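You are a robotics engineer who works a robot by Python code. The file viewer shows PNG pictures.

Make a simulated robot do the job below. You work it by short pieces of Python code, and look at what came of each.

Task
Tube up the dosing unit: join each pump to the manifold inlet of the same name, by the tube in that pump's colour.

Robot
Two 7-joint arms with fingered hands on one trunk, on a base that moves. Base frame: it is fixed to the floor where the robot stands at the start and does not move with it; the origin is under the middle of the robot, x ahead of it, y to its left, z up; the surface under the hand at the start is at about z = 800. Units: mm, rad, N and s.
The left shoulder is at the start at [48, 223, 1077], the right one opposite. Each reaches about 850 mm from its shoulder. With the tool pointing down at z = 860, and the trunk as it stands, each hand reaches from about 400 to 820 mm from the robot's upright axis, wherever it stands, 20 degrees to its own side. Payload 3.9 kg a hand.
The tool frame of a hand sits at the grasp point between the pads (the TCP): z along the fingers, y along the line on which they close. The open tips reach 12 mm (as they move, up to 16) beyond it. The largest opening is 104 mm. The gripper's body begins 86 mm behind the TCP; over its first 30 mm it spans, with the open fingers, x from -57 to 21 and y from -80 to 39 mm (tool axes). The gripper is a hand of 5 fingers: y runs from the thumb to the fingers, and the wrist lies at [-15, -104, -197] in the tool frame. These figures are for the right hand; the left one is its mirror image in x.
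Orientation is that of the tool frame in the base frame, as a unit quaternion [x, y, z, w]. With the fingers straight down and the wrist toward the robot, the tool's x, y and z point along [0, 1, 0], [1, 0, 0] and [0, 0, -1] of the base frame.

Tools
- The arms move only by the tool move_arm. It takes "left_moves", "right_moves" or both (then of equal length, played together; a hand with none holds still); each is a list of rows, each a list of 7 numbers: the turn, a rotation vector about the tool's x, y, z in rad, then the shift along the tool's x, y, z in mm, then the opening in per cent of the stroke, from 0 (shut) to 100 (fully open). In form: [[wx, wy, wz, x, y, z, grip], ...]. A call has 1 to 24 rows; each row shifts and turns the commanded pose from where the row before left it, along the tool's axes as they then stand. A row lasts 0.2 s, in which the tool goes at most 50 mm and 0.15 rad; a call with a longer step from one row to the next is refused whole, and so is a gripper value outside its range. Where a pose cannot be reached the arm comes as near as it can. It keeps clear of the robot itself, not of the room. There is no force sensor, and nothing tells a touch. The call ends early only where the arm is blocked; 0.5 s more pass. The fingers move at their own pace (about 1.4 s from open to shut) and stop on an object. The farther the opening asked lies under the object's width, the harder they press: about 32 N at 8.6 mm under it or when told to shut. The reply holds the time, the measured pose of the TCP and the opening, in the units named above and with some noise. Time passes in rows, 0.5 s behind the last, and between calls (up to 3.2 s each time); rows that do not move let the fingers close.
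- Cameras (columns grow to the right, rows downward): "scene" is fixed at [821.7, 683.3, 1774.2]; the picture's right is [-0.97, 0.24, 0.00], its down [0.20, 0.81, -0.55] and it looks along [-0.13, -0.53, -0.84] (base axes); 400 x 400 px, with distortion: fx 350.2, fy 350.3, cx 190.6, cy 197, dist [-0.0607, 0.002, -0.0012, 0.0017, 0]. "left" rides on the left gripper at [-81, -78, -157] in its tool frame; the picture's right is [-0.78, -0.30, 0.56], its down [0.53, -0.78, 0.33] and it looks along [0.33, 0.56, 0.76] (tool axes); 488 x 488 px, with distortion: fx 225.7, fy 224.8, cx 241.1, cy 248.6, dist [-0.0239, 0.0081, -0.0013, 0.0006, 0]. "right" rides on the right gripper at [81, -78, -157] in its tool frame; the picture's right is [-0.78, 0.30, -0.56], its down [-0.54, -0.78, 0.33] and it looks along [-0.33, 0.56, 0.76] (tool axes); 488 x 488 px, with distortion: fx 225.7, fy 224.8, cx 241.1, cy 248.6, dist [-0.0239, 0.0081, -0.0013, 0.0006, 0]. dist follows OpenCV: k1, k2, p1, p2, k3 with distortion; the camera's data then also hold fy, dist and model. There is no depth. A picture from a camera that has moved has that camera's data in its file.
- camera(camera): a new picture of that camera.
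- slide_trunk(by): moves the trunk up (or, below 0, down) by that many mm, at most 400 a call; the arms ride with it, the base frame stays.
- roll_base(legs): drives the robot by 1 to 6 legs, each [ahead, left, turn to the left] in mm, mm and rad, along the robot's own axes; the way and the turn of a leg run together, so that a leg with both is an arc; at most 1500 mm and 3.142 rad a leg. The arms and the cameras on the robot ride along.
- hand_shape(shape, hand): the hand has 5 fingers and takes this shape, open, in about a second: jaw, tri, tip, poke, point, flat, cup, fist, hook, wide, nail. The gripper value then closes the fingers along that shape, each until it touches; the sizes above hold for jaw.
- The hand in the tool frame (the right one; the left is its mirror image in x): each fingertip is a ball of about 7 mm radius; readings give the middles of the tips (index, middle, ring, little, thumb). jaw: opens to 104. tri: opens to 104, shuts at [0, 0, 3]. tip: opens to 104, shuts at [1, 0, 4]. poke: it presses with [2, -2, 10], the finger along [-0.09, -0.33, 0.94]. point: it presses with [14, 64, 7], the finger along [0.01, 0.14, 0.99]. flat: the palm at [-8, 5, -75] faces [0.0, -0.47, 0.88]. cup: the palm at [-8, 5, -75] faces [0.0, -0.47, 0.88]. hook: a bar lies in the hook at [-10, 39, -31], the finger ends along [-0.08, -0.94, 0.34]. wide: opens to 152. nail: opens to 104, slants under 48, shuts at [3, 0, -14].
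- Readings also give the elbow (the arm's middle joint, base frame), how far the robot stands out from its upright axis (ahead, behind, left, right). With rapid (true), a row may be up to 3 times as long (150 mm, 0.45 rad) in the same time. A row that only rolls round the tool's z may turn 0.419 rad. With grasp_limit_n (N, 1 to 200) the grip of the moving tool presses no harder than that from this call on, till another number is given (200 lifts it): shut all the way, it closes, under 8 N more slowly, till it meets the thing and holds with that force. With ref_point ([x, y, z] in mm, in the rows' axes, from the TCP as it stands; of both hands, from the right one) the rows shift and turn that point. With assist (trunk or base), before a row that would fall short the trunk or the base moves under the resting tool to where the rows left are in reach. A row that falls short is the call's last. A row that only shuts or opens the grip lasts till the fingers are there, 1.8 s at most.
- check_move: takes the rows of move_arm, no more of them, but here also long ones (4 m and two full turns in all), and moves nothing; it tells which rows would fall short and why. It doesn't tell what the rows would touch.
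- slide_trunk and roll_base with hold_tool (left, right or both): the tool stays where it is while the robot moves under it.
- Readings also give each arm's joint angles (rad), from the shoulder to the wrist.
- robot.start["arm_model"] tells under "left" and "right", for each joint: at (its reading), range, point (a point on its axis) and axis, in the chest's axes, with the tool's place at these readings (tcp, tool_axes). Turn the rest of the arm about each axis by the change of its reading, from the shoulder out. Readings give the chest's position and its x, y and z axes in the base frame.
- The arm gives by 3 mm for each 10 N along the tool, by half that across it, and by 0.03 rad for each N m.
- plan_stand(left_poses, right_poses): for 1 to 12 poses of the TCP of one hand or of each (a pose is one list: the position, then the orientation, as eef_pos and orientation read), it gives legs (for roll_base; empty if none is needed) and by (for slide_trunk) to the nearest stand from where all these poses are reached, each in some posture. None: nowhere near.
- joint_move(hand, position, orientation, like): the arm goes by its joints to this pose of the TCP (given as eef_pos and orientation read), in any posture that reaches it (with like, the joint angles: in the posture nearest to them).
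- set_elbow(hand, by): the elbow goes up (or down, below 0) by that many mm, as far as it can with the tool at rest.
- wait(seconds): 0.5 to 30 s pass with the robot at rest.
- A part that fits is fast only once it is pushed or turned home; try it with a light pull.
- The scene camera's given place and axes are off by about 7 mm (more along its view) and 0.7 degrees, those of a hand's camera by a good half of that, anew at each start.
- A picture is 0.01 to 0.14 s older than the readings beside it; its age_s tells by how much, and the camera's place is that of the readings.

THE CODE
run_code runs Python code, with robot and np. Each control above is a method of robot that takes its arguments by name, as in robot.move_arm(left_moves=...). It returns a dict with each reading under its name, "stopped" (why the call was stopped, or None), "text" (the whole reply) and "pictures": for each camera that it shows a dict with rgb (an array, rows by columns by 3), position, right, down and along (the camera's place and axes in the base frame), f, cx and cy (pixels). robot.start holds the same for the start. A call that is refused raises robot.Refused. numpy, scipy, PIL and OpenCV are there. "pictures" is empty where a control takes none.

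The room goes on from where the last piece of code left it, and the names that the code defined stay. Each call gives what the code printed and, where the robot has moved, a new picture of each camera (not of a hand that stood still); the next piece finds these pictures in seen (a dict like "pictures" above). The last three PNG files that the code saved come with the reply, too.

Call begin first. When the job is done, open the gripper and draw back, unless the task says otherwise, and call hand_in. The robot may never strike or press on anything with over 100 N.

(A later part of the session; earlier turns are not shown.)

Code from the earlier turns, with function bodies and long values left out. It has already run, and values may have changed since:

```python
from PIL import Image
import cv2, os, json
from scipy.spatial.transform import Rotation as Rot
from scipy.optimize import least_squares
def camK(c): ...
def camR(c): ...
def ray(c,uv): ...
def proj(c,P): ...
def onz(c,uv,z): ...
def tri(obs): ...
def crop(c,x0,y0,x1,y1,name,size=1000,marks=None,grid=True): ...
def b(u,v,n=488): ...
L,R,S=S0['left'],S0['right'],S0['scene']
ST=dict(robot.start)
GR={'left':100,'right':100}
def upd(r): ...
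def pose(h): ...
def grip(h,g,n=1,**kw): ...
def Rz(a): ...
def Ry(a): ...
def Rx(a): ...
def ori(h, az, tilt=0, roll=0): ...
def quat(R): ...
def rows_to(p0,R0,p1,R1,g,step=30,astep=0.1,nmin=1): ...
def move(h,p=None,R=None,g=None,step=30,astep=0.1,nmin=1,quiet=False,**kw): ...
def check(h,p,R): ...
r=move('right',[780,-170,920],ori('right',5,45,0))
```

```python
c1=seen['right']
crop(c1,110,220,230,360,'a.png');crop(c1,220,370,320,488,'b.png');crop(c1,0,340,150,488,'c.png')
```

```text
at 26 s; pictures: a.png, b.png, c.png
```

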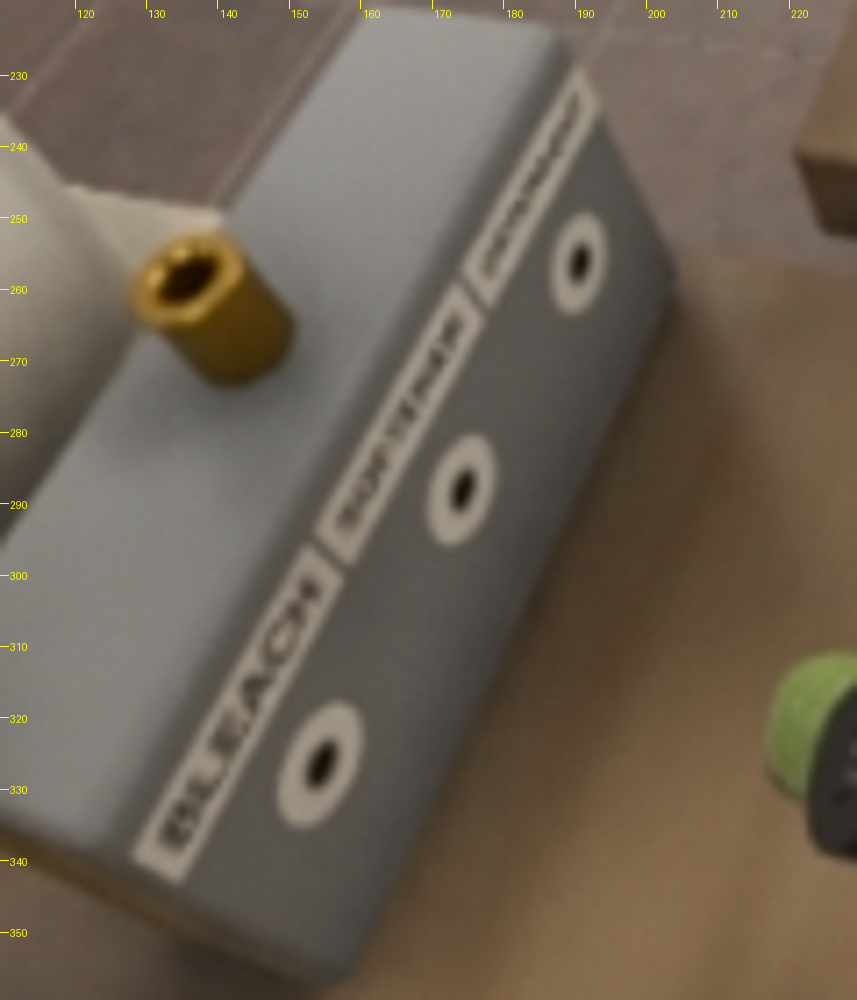

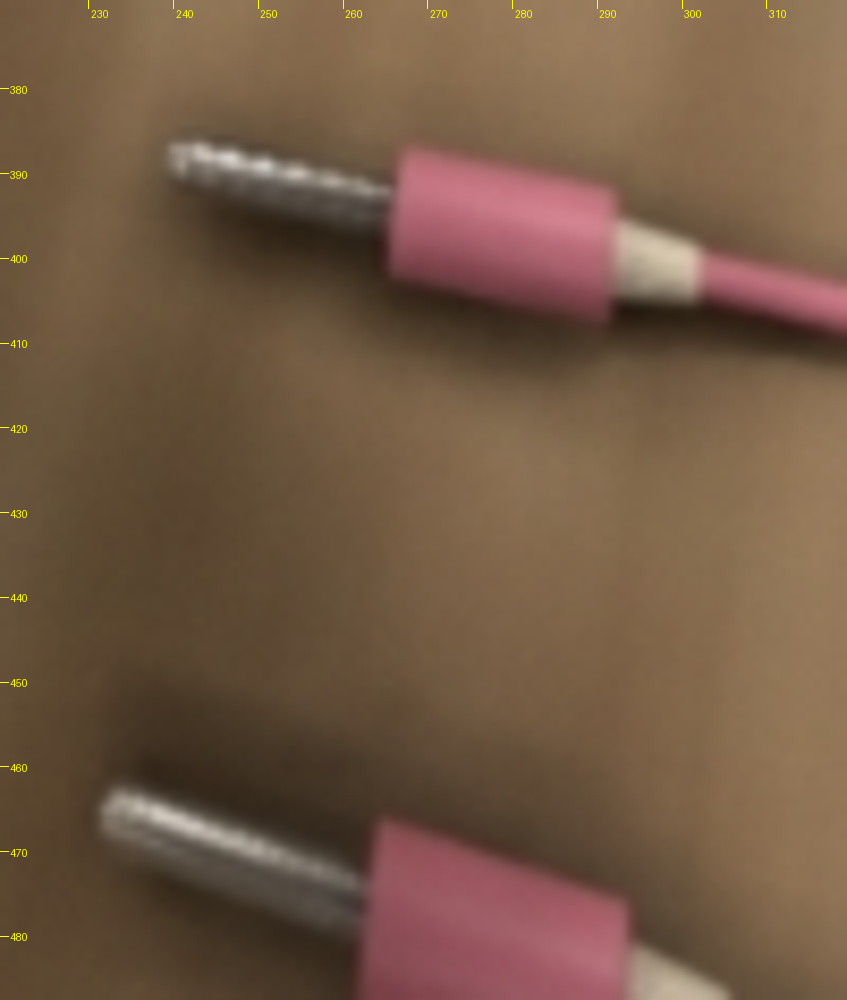

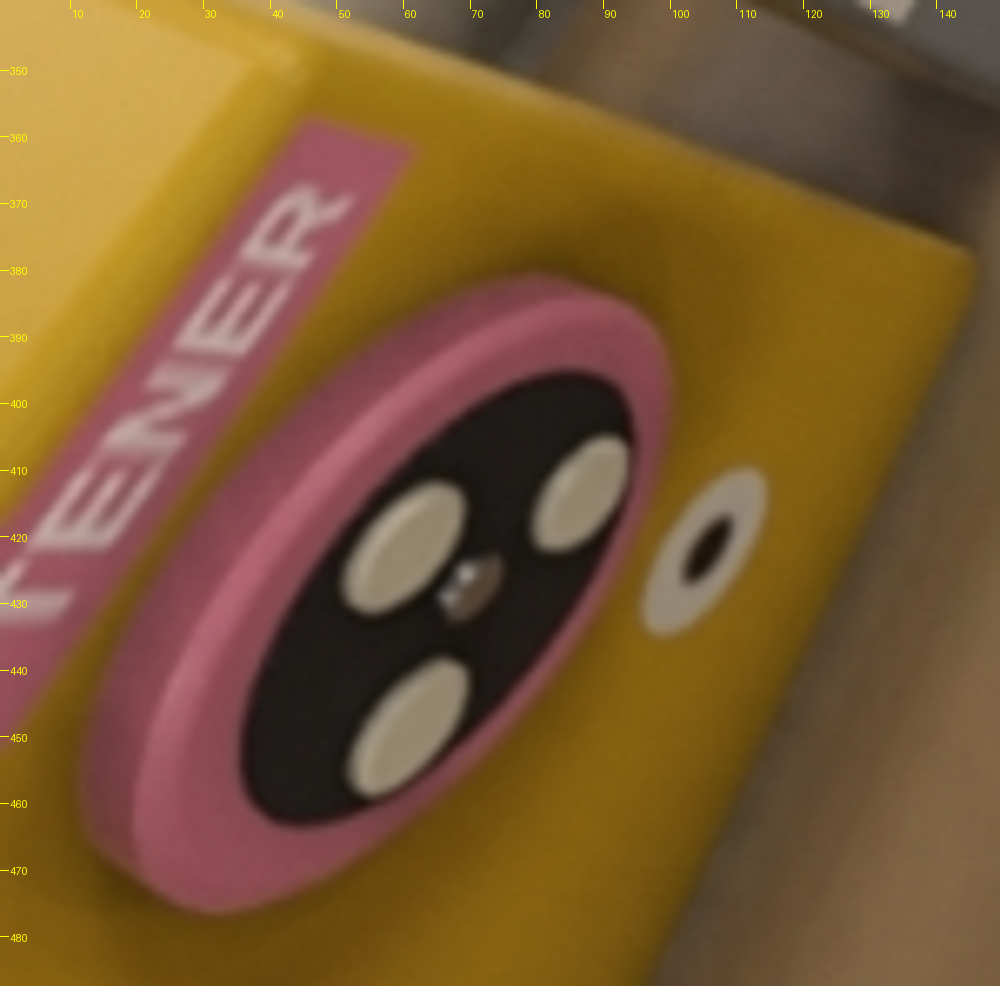

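```python
r=move('right',[650,-150,1050],ori('right',5,45,0))
print(check('left',[270,500,950],ori('left',-130,0,0)))
print(check('left',[300,500,950],ori('left',-110,0,-20)))
print(check('left',[300,500,950],ori('left',-110,0,20)))
```

```text
right at [ 651.3 -151.2 1049.5] err [ 1.3 -1.2 -0.5] ang 0.09 grip 41.9
every row is in reach
left fingertips at the last pose, as now bent (base frame): [[308.0, 457.0, 949.0], [320.0, 469.0, 948.0], [332.0, 482.0, 952.0], [339.0, 495.0, 971.0], [222.0, 536.0, 950.0]]
every row is in reach
left fingertips at the last pose, as now bent (base frame): [[348.0, 474.0, 969.0], [355.0, 490.0, 968.0], [360.0, 506.0, 972.0], [356.0, 523.0, 989.0], [246.0, 517.0, 929.0]]
every row is in reach
left fingertips at the last pose, as now bent (base frame): [[346.0, 475.0, 929.0], [352.0, 491.0, 928.0], [360.0, 506.0, 931.0], [369.0, 519.0, 950.0], [245.0, 518.0, 970.0]]
at 28 s; pictures: scene, right
```

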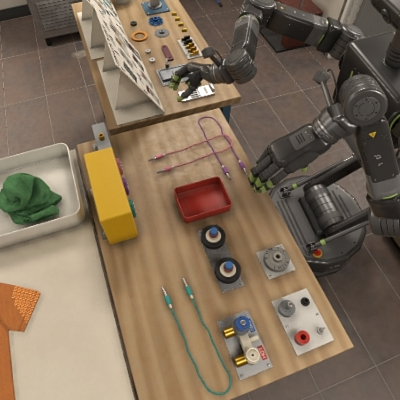

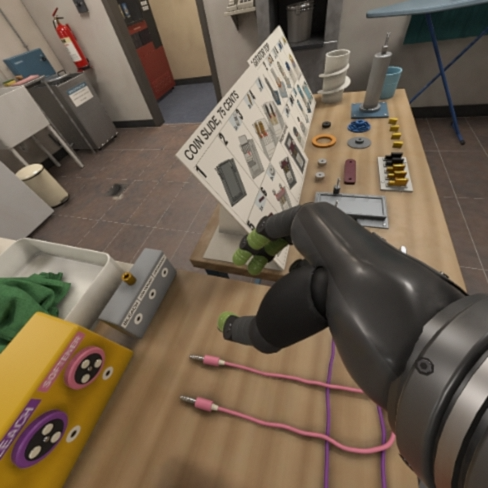

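```python
c2=seen['right']
print('sign top',*tri([(c2,(176,154)),(S,b(410,222,400))]))
upd(robot.hand_shape(shape='tri',hand='left'))
r=move('left',[290,500,980],ori('left',-130,0,0),g=40)
print(ST['left_elbow'],ST['left_joint angles'])
c=robot.camera(camera='left')['pictures']['left'];crop(c,0,0,488,488,'a.png')
```

```text
sign top [ 818.497 -317.163 1069.89 ] [3.8, 3.8]
left at [288.4 498.6 982.8] err [-1.6 -1.4  2.8] ang 0.33 grip 42.2
[-72.6, 528.8, 1101.2] [1.571, 2.011, -1.162, 1.883, 2.169, -1.36, -0.782]
at 33 s; pictures: scene, left, a.png
```

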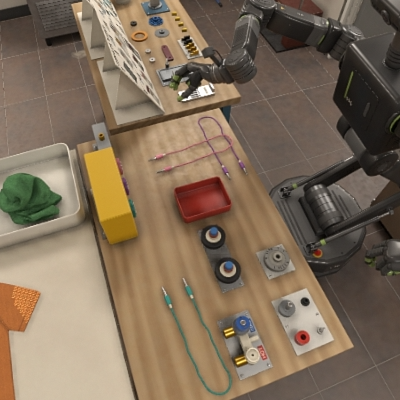

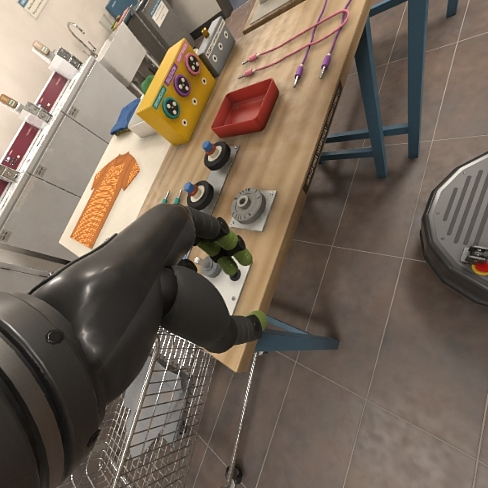

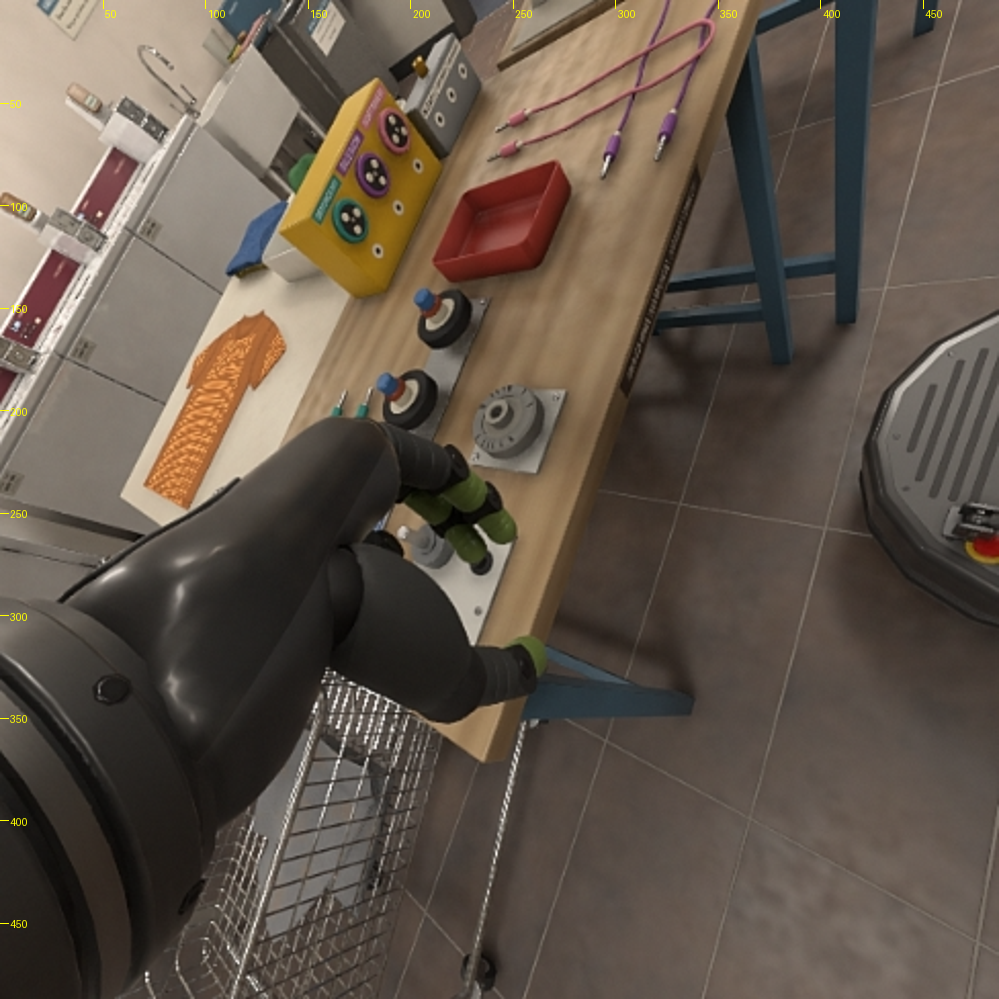

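```python
c3=seen['left']
for u in [(382,177),(414,157),(337,345)]: print('leg',onz(c3,u,0))
for u in [(421,225),(428,250),(440,185)]: print('base',onz(c3,u,200))
def rectify(c,o,ex,ey,w,h,s,name=None):
    # o = top-left 3D; ex,ey unit dirs; w,h in mm ; s px/mm
    X,Y=np.meshgrid((np.arange(int(w*s))+.5)/s,(np.arange(int(h*s))+.5)/s)
    P=np.array(o)+X.reshape(-1,1)*np.array(ex)+Y.reshape(-1,1)*np.array(ey)
    uv=proj(c,P).reshape(*X.shape,2).astype(np.float32)
    im=cv2.remap(c['rgb'],uv[...,0],uv[...,1],cv2.INTER_CUBIC)
    if name: Image.fromarray(im).save(name)
    return im
ex=np.array([88,-932,0.]);ex/=np.linalg.norm(ex)
rectify(c3,[393,380,830],ex,[0,0,-1],450,100,3,'a.png')
crop(R,20,200,80,260,'b.png',700)
```

```text
leg [ 482.018 -249.602    0.   ]
leg [ 378.826 -367.494    0.   ]
leg [397.14  603.352   0.   ]
base [245.393  66.216 200.   ]
base [202.602 153.143 200.   ]
base [232.704 -98.943 200.   ]
at 33 s; pictures: a.png, b.png
```

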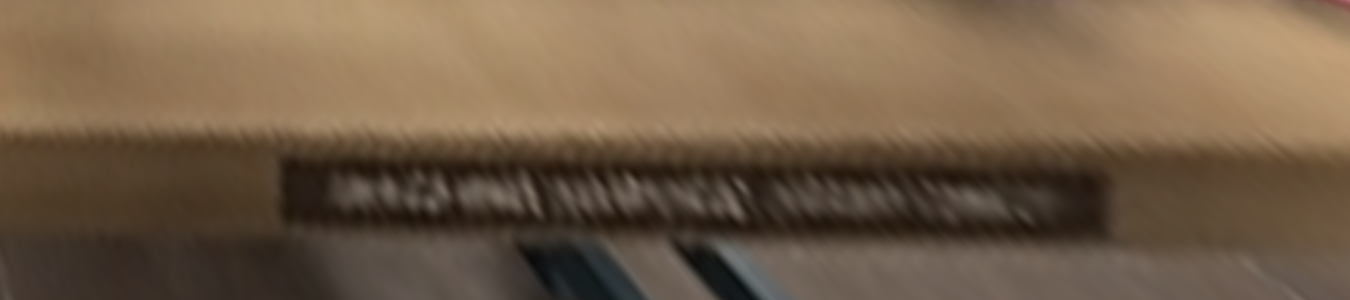

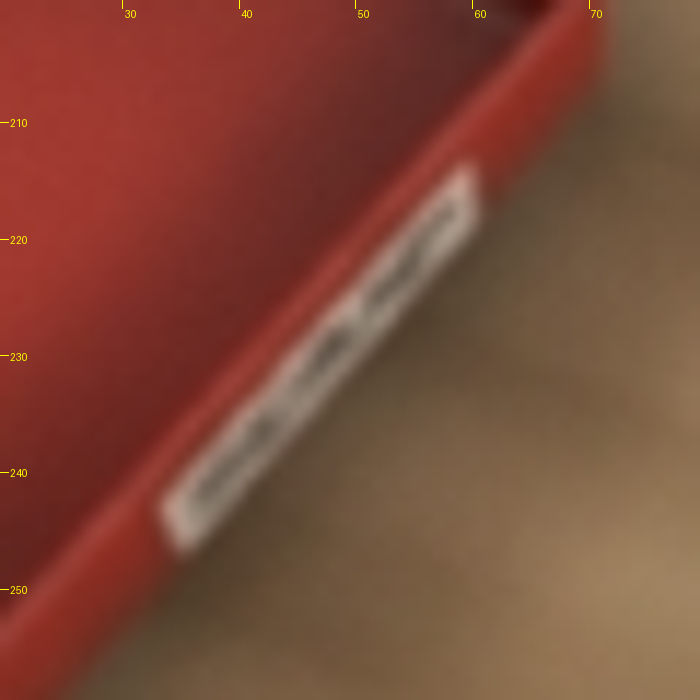

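```python
r=move('left',[450,330,1100],ori('left',-70,15,0))
r=move('right',[540,-180,1080],ori('right',5,30,0))
print(ST['left_elbow'],ST['right_elbow'])
r=upd(robot.roll_base(legs=[[0,100,0]]))
r=upd(robot.roll_base(legs=[[190,0,0]]))
print(r['text'])
```

```text
left at [ 449.4  329.6 1097.1] err [-0.6 -0.4 -2.9] ang 0.46 grip 42.2
right at [ 538.7 -179.  1080.4] err [-1.3  1.   0.4] ang 0.18 grip 41.9
[183.9, 522.4, 1079.8] [278.9, -356.7, 1273.4]
time_s: 40.9
left_eef_pos: [639.9, 428.1, 1096.4]
left_orientation: [0.57, 0.812, -0.077, 0.102]
left_grip_width: 42.2
left_shape: tri
left_fingertips: [[-9.4, 27.9, 4.3], [9.1, 27.8, 3.8], [24.9, -6.7, -55.0], [36.8, -9.0, -62.2], [0.0, -27.5, 3.0]]
left_joint angles: [1.627, 1.19, -0.703, 2.0, 1.379, -1.813, 1.096]
left_elbow: [371.8, 621.8, 1080.1]
right_eef_pos: [729.0, -81.2, 1080.1]
right_orientation: [0.966, 0.041, 0.255, -0.011]
right_grip_width: 41.9
right_shape: tri
right_fingertips: [[8.7, 26.9, 4.4], [-9.1, 27.7, 3.0], [-24.7, -6.8, -55.0], [-36.9, -7.9, -62.4], [-0.7, -28.5, 3.1]]
right_joint angles: [2.431, 0.464, -1.953, 1.775, -1.667, 1.815, -0.382]
right_elbow: [464.2, -254.3, 1269.6]
trunk travel left (down, up): [-198.0, 194.0]
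robot x, y, heading: [192.3, 95.1, 0.001]
stands out: [563.0, 415.0, 601.0, 422.0]
chest position: [198.9, 99.8, 1081.0]
chest axes: [[0.9906, -0.0017, -0.1368], [0.0015, 1.0, -0.0012], [0.1368, 0.001, 0.9906]]
at 41 s; pictures: scene, right, left
```

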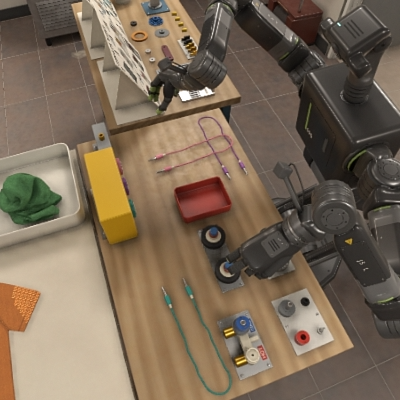

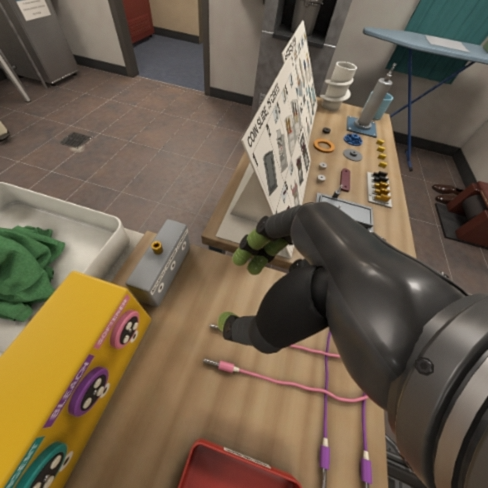

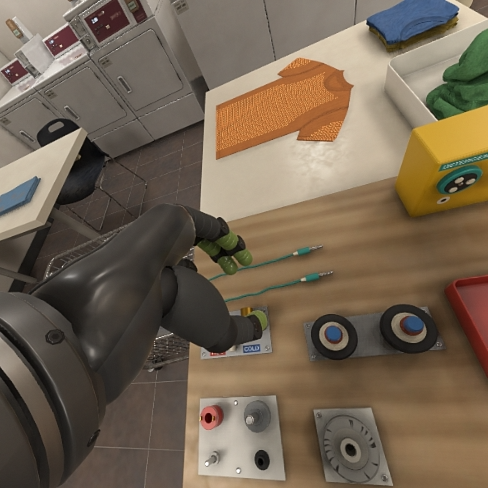

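```python
for i in range(4):
    r=robot.camera(camera='right');c=r['pictures']['right'];print(c['position'],c['along'],r.get('right_eef_pos'),r.get('time_s'))
print(r.keys())
upd(robot.hand_shape(shape='tip',hand='right'));upd(robot.hand_shape(shape='tip',hand='left'))
grip('right',30);grip('left',30)
def snap(h,n=3):
    cs=[robot.camera(camera=h)['pictures'][h] for i in range(n)]
    c=dict(cs[-1])
    for k in ['position','right','down','along']: c[k]=np.mean([x[k] for x in cs],axis=0)
    c['rgb']=np.mean([x['rgb'] for x in cs],axis=0).round().astype(np.uint8)
    c['h']=h
    return c
VR=[]
for p,o in [([730,-150,950],(5,35,0)),([730,-20,950],(20,35,0)),([700,20,960],(60,25,0)),([720,-100,930],(70,20,-20)),([740,-170,900],(40,40,0))]:
    t=check('right',p,ori('right',*o)); print(t[:100])
```

```text
[ 714.7   -2.9 1256.4] [ 0.133 -0.548 -0.826] None None
[ 714.7   -2.9 1256.4] [ 0.133 -0.548 -0.826] None None
[ 714.7   -2.9 1256.4] [ 0.133 -0.548 -0.826] None None
[ 714.7   -2.9 1256.4] [ 0.133 -0.548 -0.826] None None
dict_keys(['stopped', 'text', 'taken', 'pictures'])
every row is in reach
right fingertips at the last pose, as now bent (base frame): [[735.0, -172.0, 
every row is in reach
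right fingertips at the last pose, as now bent (base frame): [[740.0, -40.0, 9
every row is in reach
right fingertips at the last pose, as now bent (base frame): [[721.0, 10.0, 95
every row is in reach
right fingertips at the last pose, as now bent (base frame): [[742.0, -106.0, 
every row is in reach
right fingertips at the last pose, as now bent (base frame): [[757.0, -185.0,
at 46 s; pictures: scene, right, left
```

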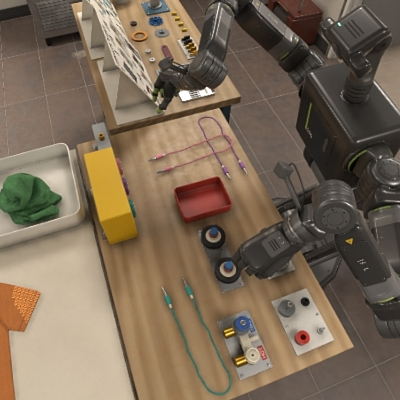

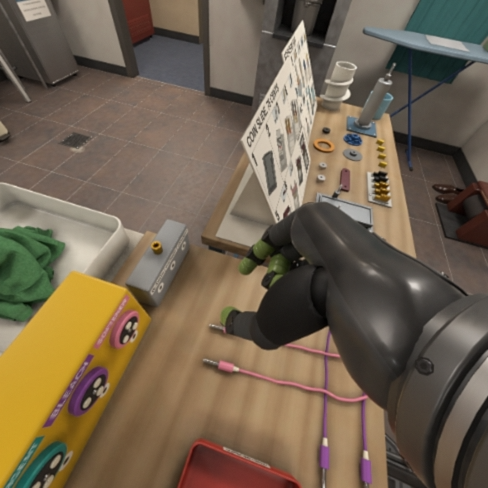

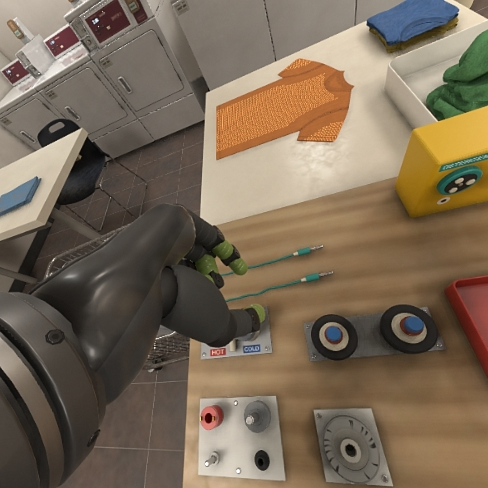

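```python
for i in range(5):
    r=upd(robot.wait(seconds=0.5));c=robot.camera(camera='right')['pictures']['right'];p,Rr=pose('right');print(c['position'],c['along'],p,ST['right_orientation'],Rr.T@(c['position']-p))
def snap(h,n=1):
    cs=[];ps=[]
    for i in range(n):
        if n>1 or i>0: upd(robot.wait(seconds=0.5))
        cs.append(robot.camera(camera=h)['pictures'][h]); ps.append(pose(h))
    c=dict(cs[-1])
    for k in ['position','right','down','along']: c[k]=np.mean([x[k] for x in cs],axis=0)
    c['rgb']=np.mean([x['rgb'] for x in cs],axis=0).round().astype(np.uint8)
    c['h']=h; c['tp']=np.mean([p for p,_ in ps],axis=0); c['tR']=Rot.from_matrix([R for _,R in ps]).mean().as_matrix()
    return c
VR=[]
for p,o in [([730,-150,950],(5,35,0)),([730,-20,960],(20,35,0)),([700,20,970],(60,25,0)),([720,-100,930],(70,20,-20)),([740,-170,900],(40,40,0))]:
    move('right',p,ori('right',*o)); VR.append(snap('right',3))
def sheet(cs,name,cols=3,s=1.0):
    ims=[cv2.resize(c['rgb'] if isinstance(c,dict) else c,None,fx=s,fy=s,interpolation=cv2.INTER_CUBIC) for c in cs]
    while len(ims)%cols: ims.append(np.zeros_like(ims[0]))
    Image.fromarray(np.vstack([np.hstack(ims[i:i+cols]) for i in range(0,len(ims),cols)])).save(name)
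sheet(VR,'a.png')
```

```text
[ 712.2   -3.1 1257. ] [ 0.136 -0.546 -0.827] [ 726.8  -80.8 1080.1] [0.966, 0.04, 0.256, -0.01] [  80.565  -78.433 -157.802]
[ 712.2   -3.1 1257. ] [ 0.136 -0.546 -0.827] [ 726.7  -80.8 1080.1] [0.966, 0.04, 0.256, -0.01] [  80.651  -78.425 -157.753]
[ 712.2   -3.1 1257. ] [ 0.136 -0.546 -0.827] [ 726.7  -80.8 1080.1] [0.966, 0.04, 0.256, -0.01] [  80.651  -78.425 -157.753]
[ 712.2   -3.1 1257. ] [ 0.136 -0.546 -0.827] [ 726.7  -80.8 1080.1] [0.966, 0.04, 0.256, -0.01] [  80.651  -78.425 -157.753]
[ 712.2   -3.1 1257. ] [ 0.136 -0.546 -0.827] [ 726.7  -80.8 1080.1] [0.966, 0.04, 0.256, -0.01] [  80.651  -78.425 -157.753]
right at [ 731.  -149.   950.2] err [1.  1.  0.2] ang 0.34 grip 31.6
right at [730.5 -19.6 958.7] err [ 0.5  0.4 -1.3] ang 0.4 grip 31.6
right at [699.5  20.5 968.1] err [-0.5  0.5 -1.9] ang 0.41 grip 31.6
right at [ 718.8 -100.8  930.5] err [-1.2 -0.8  0.5] ang 0.17 grip 31.6
right at [ 738.6 -169.6  900.1] err [-1.4  0.4  0.1] ang 0.28 grip 31.6
at 66 s; pictures: scene, right, a.png
```

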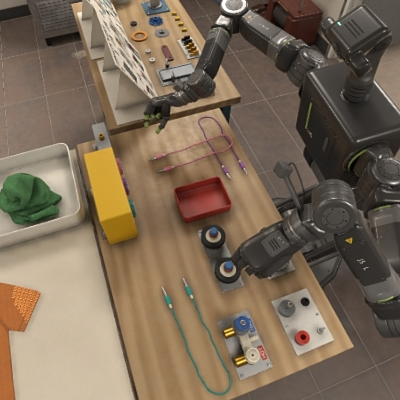

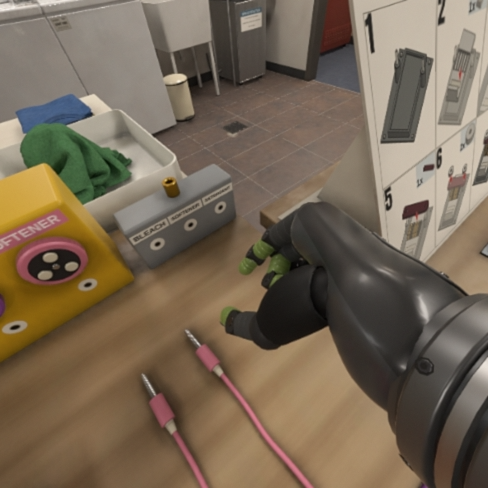

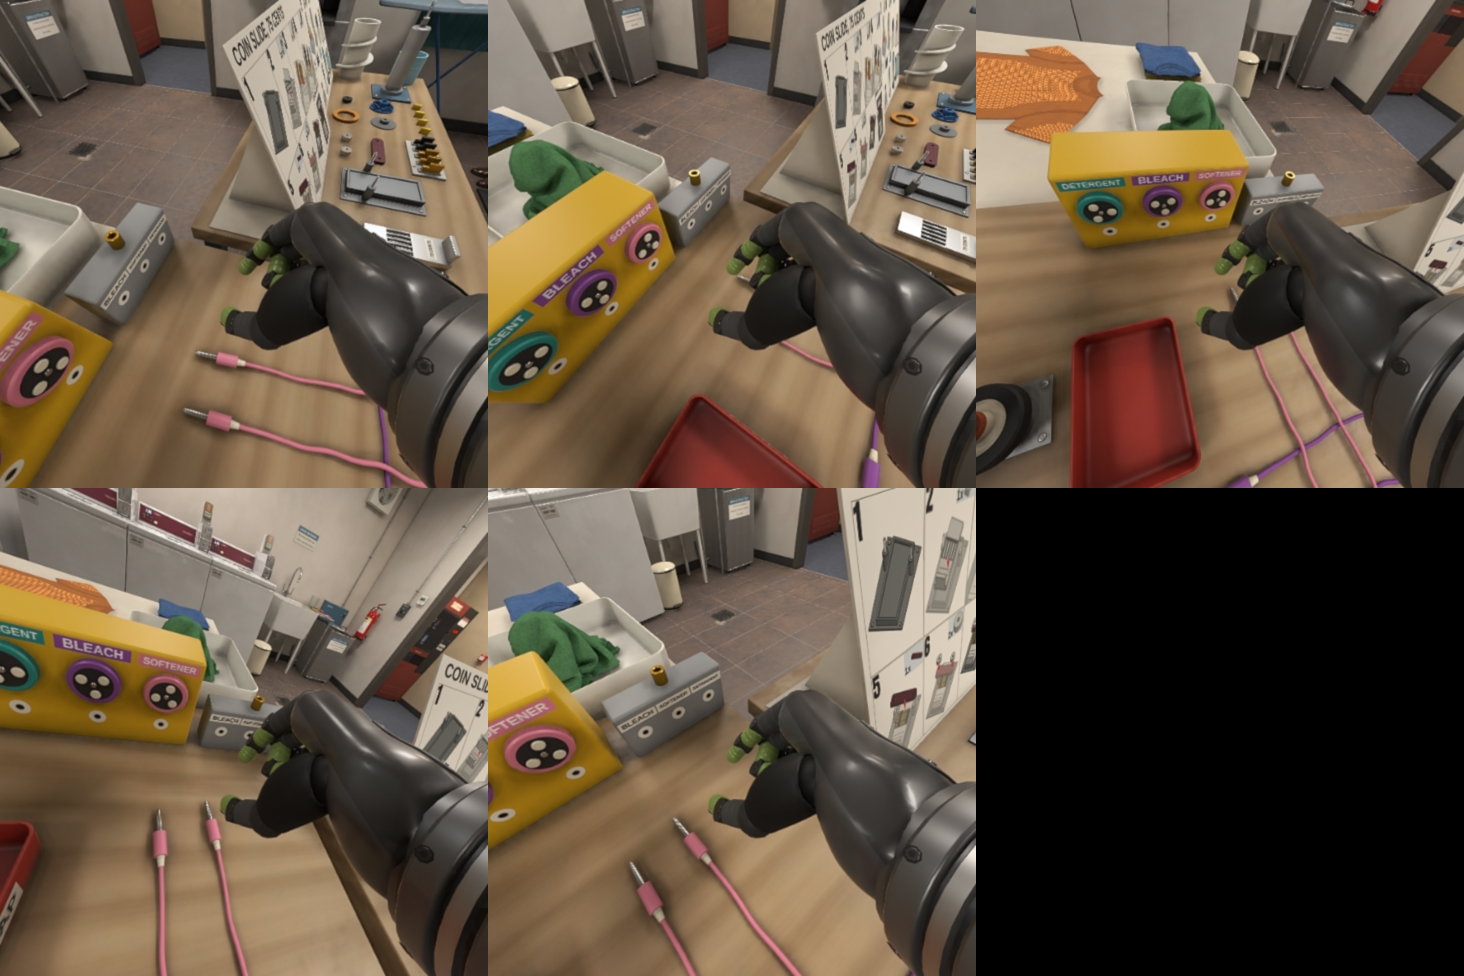

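```python
move('right',[640,-200,980],ori('right',20,30,0))
VL=[]
for p,o in [([700,300,1000],(-90,15,0)),([730,200,950],(-120,20,-15)),([740,110,930],(-110,30,-15)),([740,80,950],(-50,30,0)),([740,130,960],(-15,35,0))]:
    t=check('left',p,ori('left',*o)); print(t[:300])
    if t.startswith('every'):
        move('left',p,ori('left',*o)); VL.append(snap('left')); print(ST['left_elbow'])
sheet(VL,'a.png')
```

```text
right at [ 641.9 -199.2  979.3] err [ 1.9  0.8 -0.7] ang 0.31 grip 31.6
every row is in reach
left fingertips at the last pose, as now bent (base frame): [[722.0, 299.0, 997.0], [695.0, 320.0, 1044.0], [692.0, 338.0, 1048.0], [691.0, 350.0, 1051.0], [675.0, 299.0, 998.0]]
left at [ 697.3  298.1 1000.2] err [-2.7 -1.9  0.2] ang 0.27 grip 29.2
[439.5, 575.4, 1034.2]
every row is in reach
left fingertips at the last pose, as now bent (base frame): [[751.0, 189.0, 953.0], [731.0, 230.0, 989.0], [737.0, 247.0, 991.0], [742.0, 259.0, 993.0], [712.0, 212.0, 942.0]]
left at [732.3 201.7 950.7] err [2.3 1.7 0.7] ang 0.29 grip 29.2
[450.7, 545.9, 976.0]
every row is in reach
left fingertips at the last pose, as now bent (base frame): [[760.0, 100.0, 933.0], [737.0, 144.0, 964.0], [741.0, 162.0, 963.0], [744.0, 174.0, 963.0], [717.0, 116.0, 921.0]]
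left at [738.2 110.2 930.3] err [-1.8  0.2  0.3] ang 0.26 grip 29.2
[483.0, 493.3, 944.5]
every row is in reach
left fingertips at the last pose, as now bent (base frame): [[759.0, 93.0, 947.0], [717.0, 101.0, 986.0], [703.0, 113.0, 986.0], [695.0, 122.0, 986.0], [723.0, 63.0, 948.0]]
left at [741.6  78.4 950.4] err [ 1.6 -1.6  0.4] ang 0.11 grip 29.2
[545.9, 367.3, 972.6]
every row is in reach
left fingertips at the last pose, as now bent (base frame): [[748.0, 153.0, 956.0], [705.0, 136.0, 993.0], [687.0, 138.0, 991.0], [675.0, 141.0, 990.0], [735.0, 108.0, 957.0]]
left at [740.4 131.3 960.6] err [0.4 1.3 0.6] ang 0.21 grip 29.2
[560.2, 366.1, 1114.1]
at 77 s; pictures: scene, right, left, a.png
```

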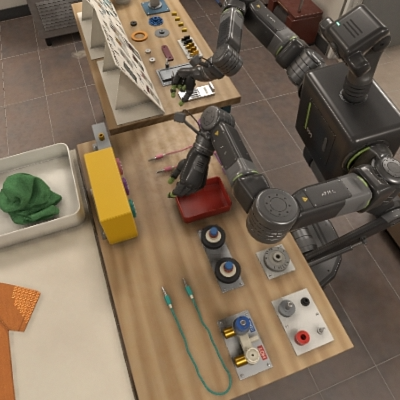

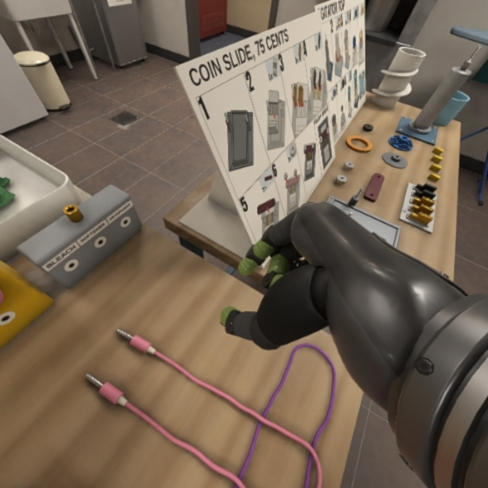

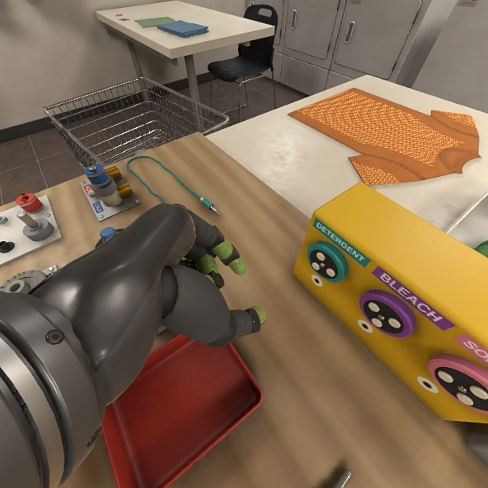

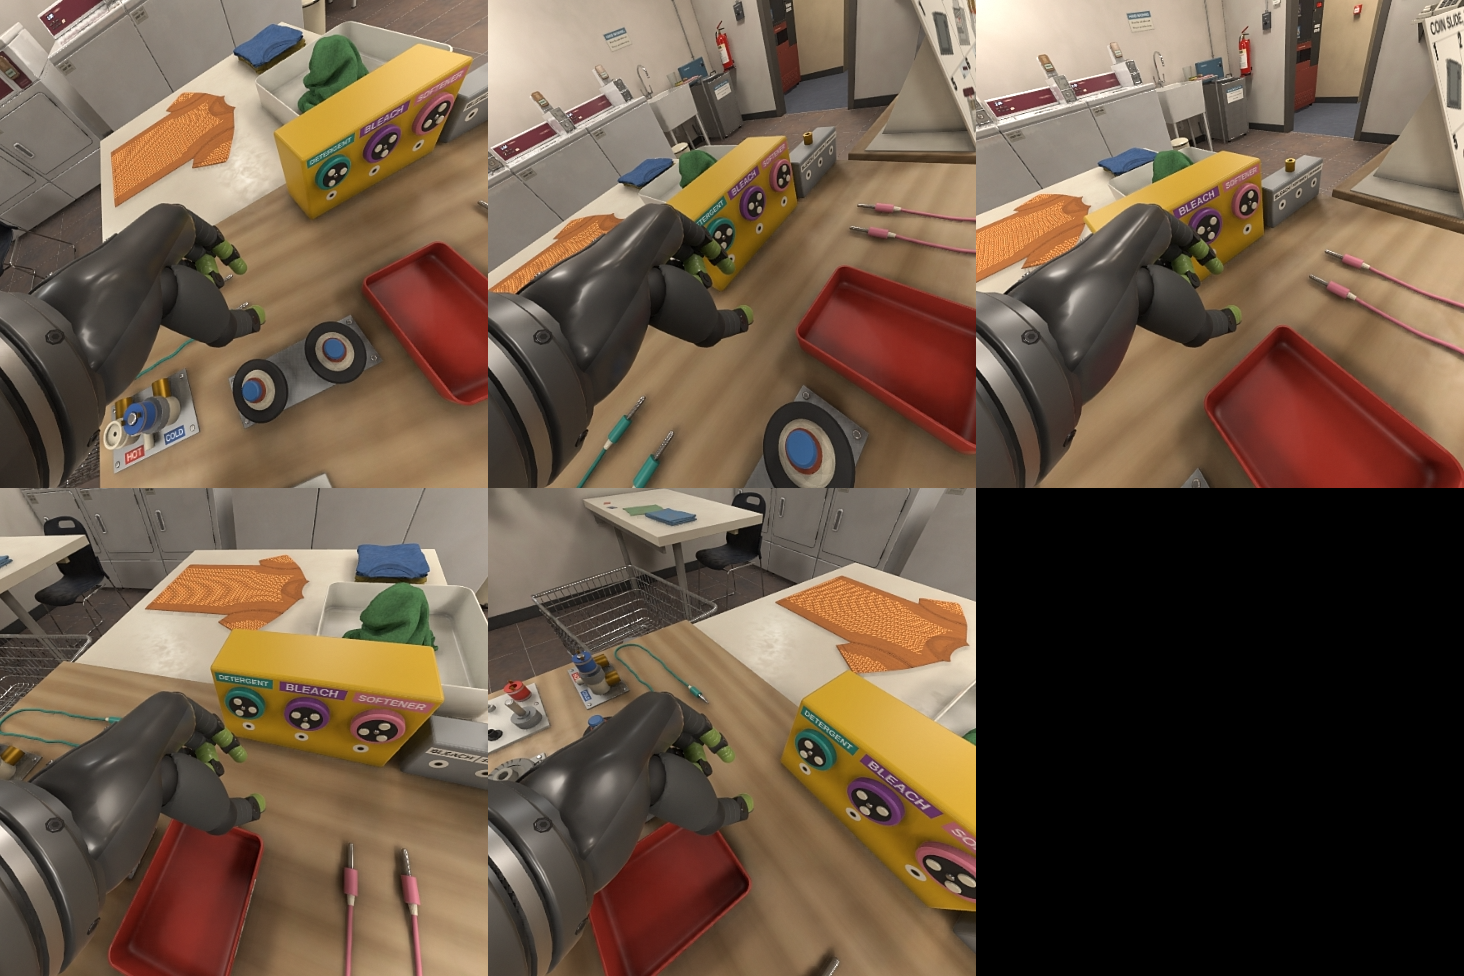

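```python
import pickle
VR.append(snap('right'))
for c,h in [(L,'left'),(R,'right'),(c1,'right'),(c2,'right'),(c3,'left')]: c['h']=h
PORT={'det':[854,131.7,850],'ble':[861,51.8,850],'sof':[869,-28.4,850],'m1':[877,-121.4,850],'m2':[881,-172,850],'m3':[885,-221.3,850]}
PORT={k:np.array(v,float) for k,v in PORT.items()}
AZ=5.2
def axes(az): a=np.radians(az); return np.array([np.cos(a),np.sin(a),0]),np.array([np.sin(a),-np.cos(a),0])
CAL={'left':np.zeros(6),'right':np.zeros(6)}
def cal(c,x=None):
    if x is None: x=CAL[c['h']]
    Rc=camR(c); d=dict(c)
    d['position']=c['position']+Rc.T@x[:3]
    Rn=Rot.from_rotvec(x[3:]).as_matrix()@Rc
    d['right'],d['down'],d['along']=Rn
    return d
def findport(c,P,half=22):
    n,e=axes(AZ); s=5
    Q=camR(c)@(P-c['position'])
    if Q[2]<50 or np.abs(Q[:2]/Q[2]).max()>1.15: return None
    uv=proj(c,P)
    if uv.min()<8 or uv.max()>480: return None
    o=P-e*half+np.array([0,0,half])
    im=rectify(c,o,e,[0,0,-1],2*half,2*half,s)
    g=im[...,2].astype(np.float32)
    X,Y=np.meshgrid((np.arange(24*s)+.5)/s-12,(np.arange(24*s)+.5)/s-12);rr=np.hypot(X,Y)
    T=np.where(rr<3.4,-.2,np.where(rr<9,1,0.15)).astype(np.float32);T=cv2.GaussianBlur(T,(0,0),s*1.0)
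    m=cv2.matchTemplate(g,T,cv2.TM_CCOEFF_NORMED);_,mx,_,(i,j)=cv2.minMaxLoc(m)
    if 0<i<m.shape[1]-1 and 0<j<m.shape[0]-1:
        di=.5*(m[j,i-1]-m[j,i+1])/(m[j,i-1]-2*m[j,i]+m[j,i+1]);dj=.5*(m[j-1,i]-m[j+1,i])/(m[j-1,i]-2*m[j,i]+m[j+1,i])
    else: return None
    q=o+e*((i+di)/s+12)-np.array([0,0,(j+dj)/s+12])
    return proj(c,q),mx,im,q
views=VR+VL+[L,R,c1,c2,c3]
OBS=[]
for vi,c in enumerate(views):
    out=[]
    for k,P in PORT.items():
        f=findport(cal(c),P)
        if f is not None:
            out.append(f'{k}:{f[1]:.2f}')
            if f[1]>0.8: OBS.append((vi,k,f[0]))
    print(vi,c['h'],out)
keys=list(PORT)
def resid(x):
    cs={}
    r=[]
    for vi,k,uv in OBS:
        c=views[vi]
        if vi not in cs: cs[vi]=cal(c,x[:6] if c['h']=='left' else x[6:12])
        r.extend(proj(cs[vi],x[12+3*keys.index(k):][:3])-uv)
    w=np.tile([1/3,1/3,1/3,1/.006,1/.006,1/.006],2)*0.3
    return np.r_[r,x[:12]*w]
x0=np.r_[np.zeros(12),np.concatenate([PORT[k] for k in keys])]
sol=least_squares(resid,x0,loss='soft_l1',f_scale=0.5,x_scale=np.r_[np.tile([1,1,1,.003,.003,.003],2),np.ones(18)])
print(sol.x[:6],sol.x[6:12]);print(sol.x[12:].reshape(-1,3))
rr=resid(sol.x)[:-12].reshape(-1,2);print('rms',np.sqrt((rr**2).mean()))
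for vi in range(len(views)): print(vi,[ (k,*np.round(r,1).tolist()) for (v,k,uv),r in zip(OBS,rr) if v==vi])
```

```text
0 right ['sof:0.96', 'm1:0.89']
1 right ['det:0.96', 'm3:0.16']
2 right ['det:0.95', 'ble:0.95', 'm2:0.24']
3 right ['det:0.95', 'ble:0.96', 'sof:0.96', 'm1:0.88', 'm2:0.52']
4 right ['ble:0.95', 'sof:0.96', 'm1:0.89', 'm2:0.89', 'm3:0.90']
5 right ['m1:0.85', 'm2:0.85', 'm3:0.88']
6 left ['det:0.95', 'ble:0.93', 'sof:0.93', 'm1:0.79']
7 left ['det:0.75', 'ble:0.95', 'sof:0.94', 'm1:0.80', 'm2:0.78', 'm3:0.84']
8 left ['ble:0.32', 'sof:0.95', 'm1:0.82', 'm2:0.78', 'm3:0.80']
9 left ['det:0.97', 'ble:0.97', 'sof:0.97', 'm1:0.84']
10 left ['ble:0.97', 'sof:0.97']
11 left ['det:0.91', 'ble:0.92', 'sof:0.91', 'm1:0.77', 'm2:0.77', 'm3:0.78']
12 right ['det:0.89', 'ble:0.89', 'sof:0.88', 'm1:0.84', 'm2:0.86', 'm3:0.86']
13 right ['sof:0.96', 'm1:0.89', 'm2:0.91', 'm3:0.90']
14 right ['ble:0.93', 'sof:0.94', 'm1:0.85', 'm2:0.85', 'm3:0.88']
15 left []
[ 0.065 -2.128 -4.607  0.004  0.009  0.001] [ 0.345  0.94  -1.118  0.003 -0.002 -0.007]
[[ 861.812  132.735  845.452]
 [ 868.324   51.651  846.035]
 [ 875.871  -29.808  845.317]
 [ 884.422 -124.237  845.063]
 [ 887.221 -175.164  847.436]
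 [ 894.153 -227.449  844.763]]
rms 0.3752794878307827
0 [('sof', 0.0, 0.7), ('m1', 0.3, 0.5)]
1 [('det', 1.2, -0.2)]
2 [('det', -0.1, 0.7), ('ble', -0.1, 0.8)]
3 [('det', -0.2, -0.8), ('ble', -0.5, -0.8), ('sof', -0.2, -0.4), ('m1', 0.0, -0.3)]
4 [('ble', 0.2, -0.0), ('sof', 0.6, 0.1), ('m1', 0.8, 0.2), ('m2', 0.2, 0.1), ('m3', 0.4, 0.3)]
5 [('m1', -0.4, 0.1), ('m2', -0.7, 0.1), ('m3', -0.5, 0.0)]
6 [('det', -0.5, 0.4), ('ble', -0.7, 0.5), ('sof', -1.2, 0.6)]
7 [('ble', 0.5, -0.3), ('sof', 0.4, -0.1), ('m1', 0.3, -0.1), ('m3', 0.1, -0.1)]
8 [('sof', 0.1, -0.1), ('m1', -0.2, -0.1)]
9 [('det', 0.2, -0.2), ('ble', -0.1, -0.2), ('sof', -0.1, -0.2), ('m1', -0.1, -0.4)]
10 [('ble', 0.3, 0.8), ('sof', 0.1, 0.7)]
11 [('det', 0.1, -0.2), ('ble', 0.0, -0.2), ('sof', 0.0, -0.2)]
12 [('det', 0.1, -0.1), ('ble', -0.1, -0.1), ('sof', 0.0, 0.1), ('m1', 0.1, 0.2), ('m2', -0.1, 0.1), ('m3', -0.0, 0.2)]
13 [('sof', -0.5, -0.1), ('m1', -0.3, -0.2), ('m2', -0.1, -0.3), ('m3', -0.5, -0.2)]
14 [('ble', -0.1, -0.1), ('sof', 0.2, -0.1), ('m1', 0.3, -0.0), ('m2', 0.3, 0.0), ('m3', 0.2, 0.1)]
15 []
at 77 s; pictures: none, as the robot has not moved
```

```python
def ports_from(y):
    x0,y0,z0,az,d1,gap,d2,off=y
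    n,e=axes(az);o=np.array([x0,y0,z0])
    return {'det':o-e*2*d1,'ble':o-e*d1,'sof':o,'m1':o+e*gap+n*off,'m2':o+e*(gap+d2)+n*off,'m3':o+e*(gap+2*d2)+n*off}
CAL['left']=sol.x[:6];CAL['right']=sol.x[6:12]
PY=np.array([875.8,-29.8,845.3,5.1,81.5,95,51.5,0]);PORT=ports_from(PY)
def gather():
    OBS=[]
    for vi,c in enumerate(views):
        for k,P in PORT.items():
            f=findport(cal(c),P,half=17)
            if f is not None and f[1]>(0.76 if k[0]=='m' else 0.85): OBS.append((vi,k,f[0]))
    return OBS
OBS=gather();print(len(OBS))
def calv(c,xc,xv):
    d=cal(c,xc)
    d['position']=d['position']+xv[:3]
    Rn=camR(d)@Rot.from_rotvec(xv[3:]).as_matrix()
    # rotate about the TCP (approx 190 mm ahead of the camera)
    tcp=d['position']+camR(d).T@np.array([0,35,190.])
    d['position']=tcp-Rn.T@np.array([0,35,190.])
    d['right'],d['down'],d['along']=Rn
    return d
def BA(sp=0.5,sa=0.002):
    nv=len(views)
    def res(x):
        Pp=ports_from(x[12:20]);r=[]
        for vi,c in enumerate(views):
            ob=[(k,uv) for v,k,uv in OBS if v==vi]
            if not ob: continue
            d=calv(c,x[:6] if c['h']=='left' else x[6:12],x[20+6*vi:26+6*vi])
            r.append(((np.atleast_2d(proj(d,[Pp[k] for k,_ in ob]))-np.array([u for _,u in ob]))/0.12).ravel())
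        return np.r_[np.concatenate(r),x[:12]/np.tile([3,3,3,.005,.005,.005],2),x[20:]/np.tile([sp]*3+[sa]*3,nv)]
    x0=np.r_[CAL['left'],CAL['right'],PY,np.zeros(6*nv)]
    s=least_squares(res,x0,loss='soft_l1',f_scale=2,x_scale='jac')
    cov=np.linalg.inv(s.jac.T@s.jac);sd=np.sqrt(np.diag(cov))
    print('L',s.x[:6],sd[:6]);print('R',s.x[6:12],sd[6:12]);print('P',s.x[12:20],sd[12:20])
    print('px rms',np.sqrt(np.mean(s.fun[:2*len(OBS)]**2))*.12);print(s.x[20:].reshape(-1,6)*[1,1,1,1000,1000,1000])
    return s
s=BA()
```

```text
68
L [ 0.402  0.028 -1.649  0.002  0.008  0.004] [0.784 0.747 0.988 0.001 0.002 0.001]
R [-0.076  1.782  0.345  0.004 -0.002 -0.007] [0.66  0.76  0.907 0.002 0.002 0.001]
P [876.866 -29.614 843.054   5.144  81.729  94.765  51.92    0.037] [0.518 0.424 1.067 0.086 0.113 0.161 0.109 0.134]
px rms 0.039470981150060355
[[-0.554 -0.016  0.348 -4.756 -0.266 -0.323]
 [-0.358 -0.353 -0.581  1.398 -1.929  0.381]
 [-0.9    0.3   -0.006 -0.496 -1.43   0.42 ]
 [ 0.191  0.511  0.32  -0.242  1.149 -1.384]
 [ 0.109 -0.502 -0.512  1.19  -0.969  1.714]
 [ 0.386  0.186  0.149 -0.288  1.478 -1.008]
 [ 0.08   0.075 -0.32  -1.811 -0.67  -2.267]
 [-0.081 -0.287  0.023 -0.332 -0.171  1.295]
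 [ 0.26   0.106  0.101  0.301  0.606 -1.478]
 [ 0.29   0.337  0.652 -0.283  1.777 -0.14 ]
 [-0.011 -0.733 -0.331  1.142 -0.662  0.35 ]
 [-0.146 -0.061 -0.007  1.537 -0.715  0.966]
 [-0.008  0.117  0.114 -1.58   0.471 -0.073]
 [ 0.388  0.039  0.195  0.785  0.873 -0.311]
 [ 0.077 -0.045 -0.277  0.211 -0.772  1.244]
 [ 0.031  0.194  0.103 -0.019  1.03  -0.207]]
at 77 s; pictures: none, as the robot has not moved
```

```python
CAL['left']=s.x[:6];CAL['right']=s.x[6:12];PY=s.x[12:20].copy();PORT=ports_from(PY);AZ=PY[3]
VC=[calv(c,CAL[c['h']],s.x[20+6*i:26+6*i]) for i,c in enumerate(views)]
print(PORT)
from PIL import ImageDraw
def topview(c,x0,x1,y0,y1,z,s=6,name=None,grid=10):
    # picture: up = +x, left = +y
    im=Image.fromarray(rectify(c,[x1,y1,z],[0,-1,0],[-1,0,0],y1-y0,x1-x0,s));d=ImageDraw.Draw(im)
    for x in range(int(np.ceil(x0/grid)*grid),int(x1),grid):
        d.line([0,(x1-x)*s,8,(x1-x)*s],fill='yellow');d.text((10,(x1-x)*s-5),str(x),fill='yellow')
    for y in range(int(np.ceil(y0/grid)*grid),int(y1),grid):
        d.line([(y1-y)*s,0,(y1-y)*s,8],fill='yellow');d.text(((y1-y)*s-10,10),str(y),fill='yellow')
    for x in range(int(np.ceil(x0/grid)*grid),int(x1),grid):
        for y in range(int(np.ceil(y0/grid)*grid),int(y1),grid): d.point([(y1-y)*s,(x1-x)*s],fill='cyan')
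    if name: im.save(name)
    return np.array(im)
sheet([topview(VC[i],680,790,-135,-30,808,5) for i in [0,3,4,9,8,5]],'a.png')
```

```text
{'det': array([862.21 , 133.186, 843.054]), 'ble': array([869.538,  51.786, 843.054]), 'sof': array([876.866, -29.614, 843.054]), 'm1': array([ 885.4  , -123.994,  843.054]), 'm2': array([ 890.055, -175.705,  843.054]), 'm3': array([ 894.71 , -227.416,  843.054])}
at 77 s; pictures: a.png
```

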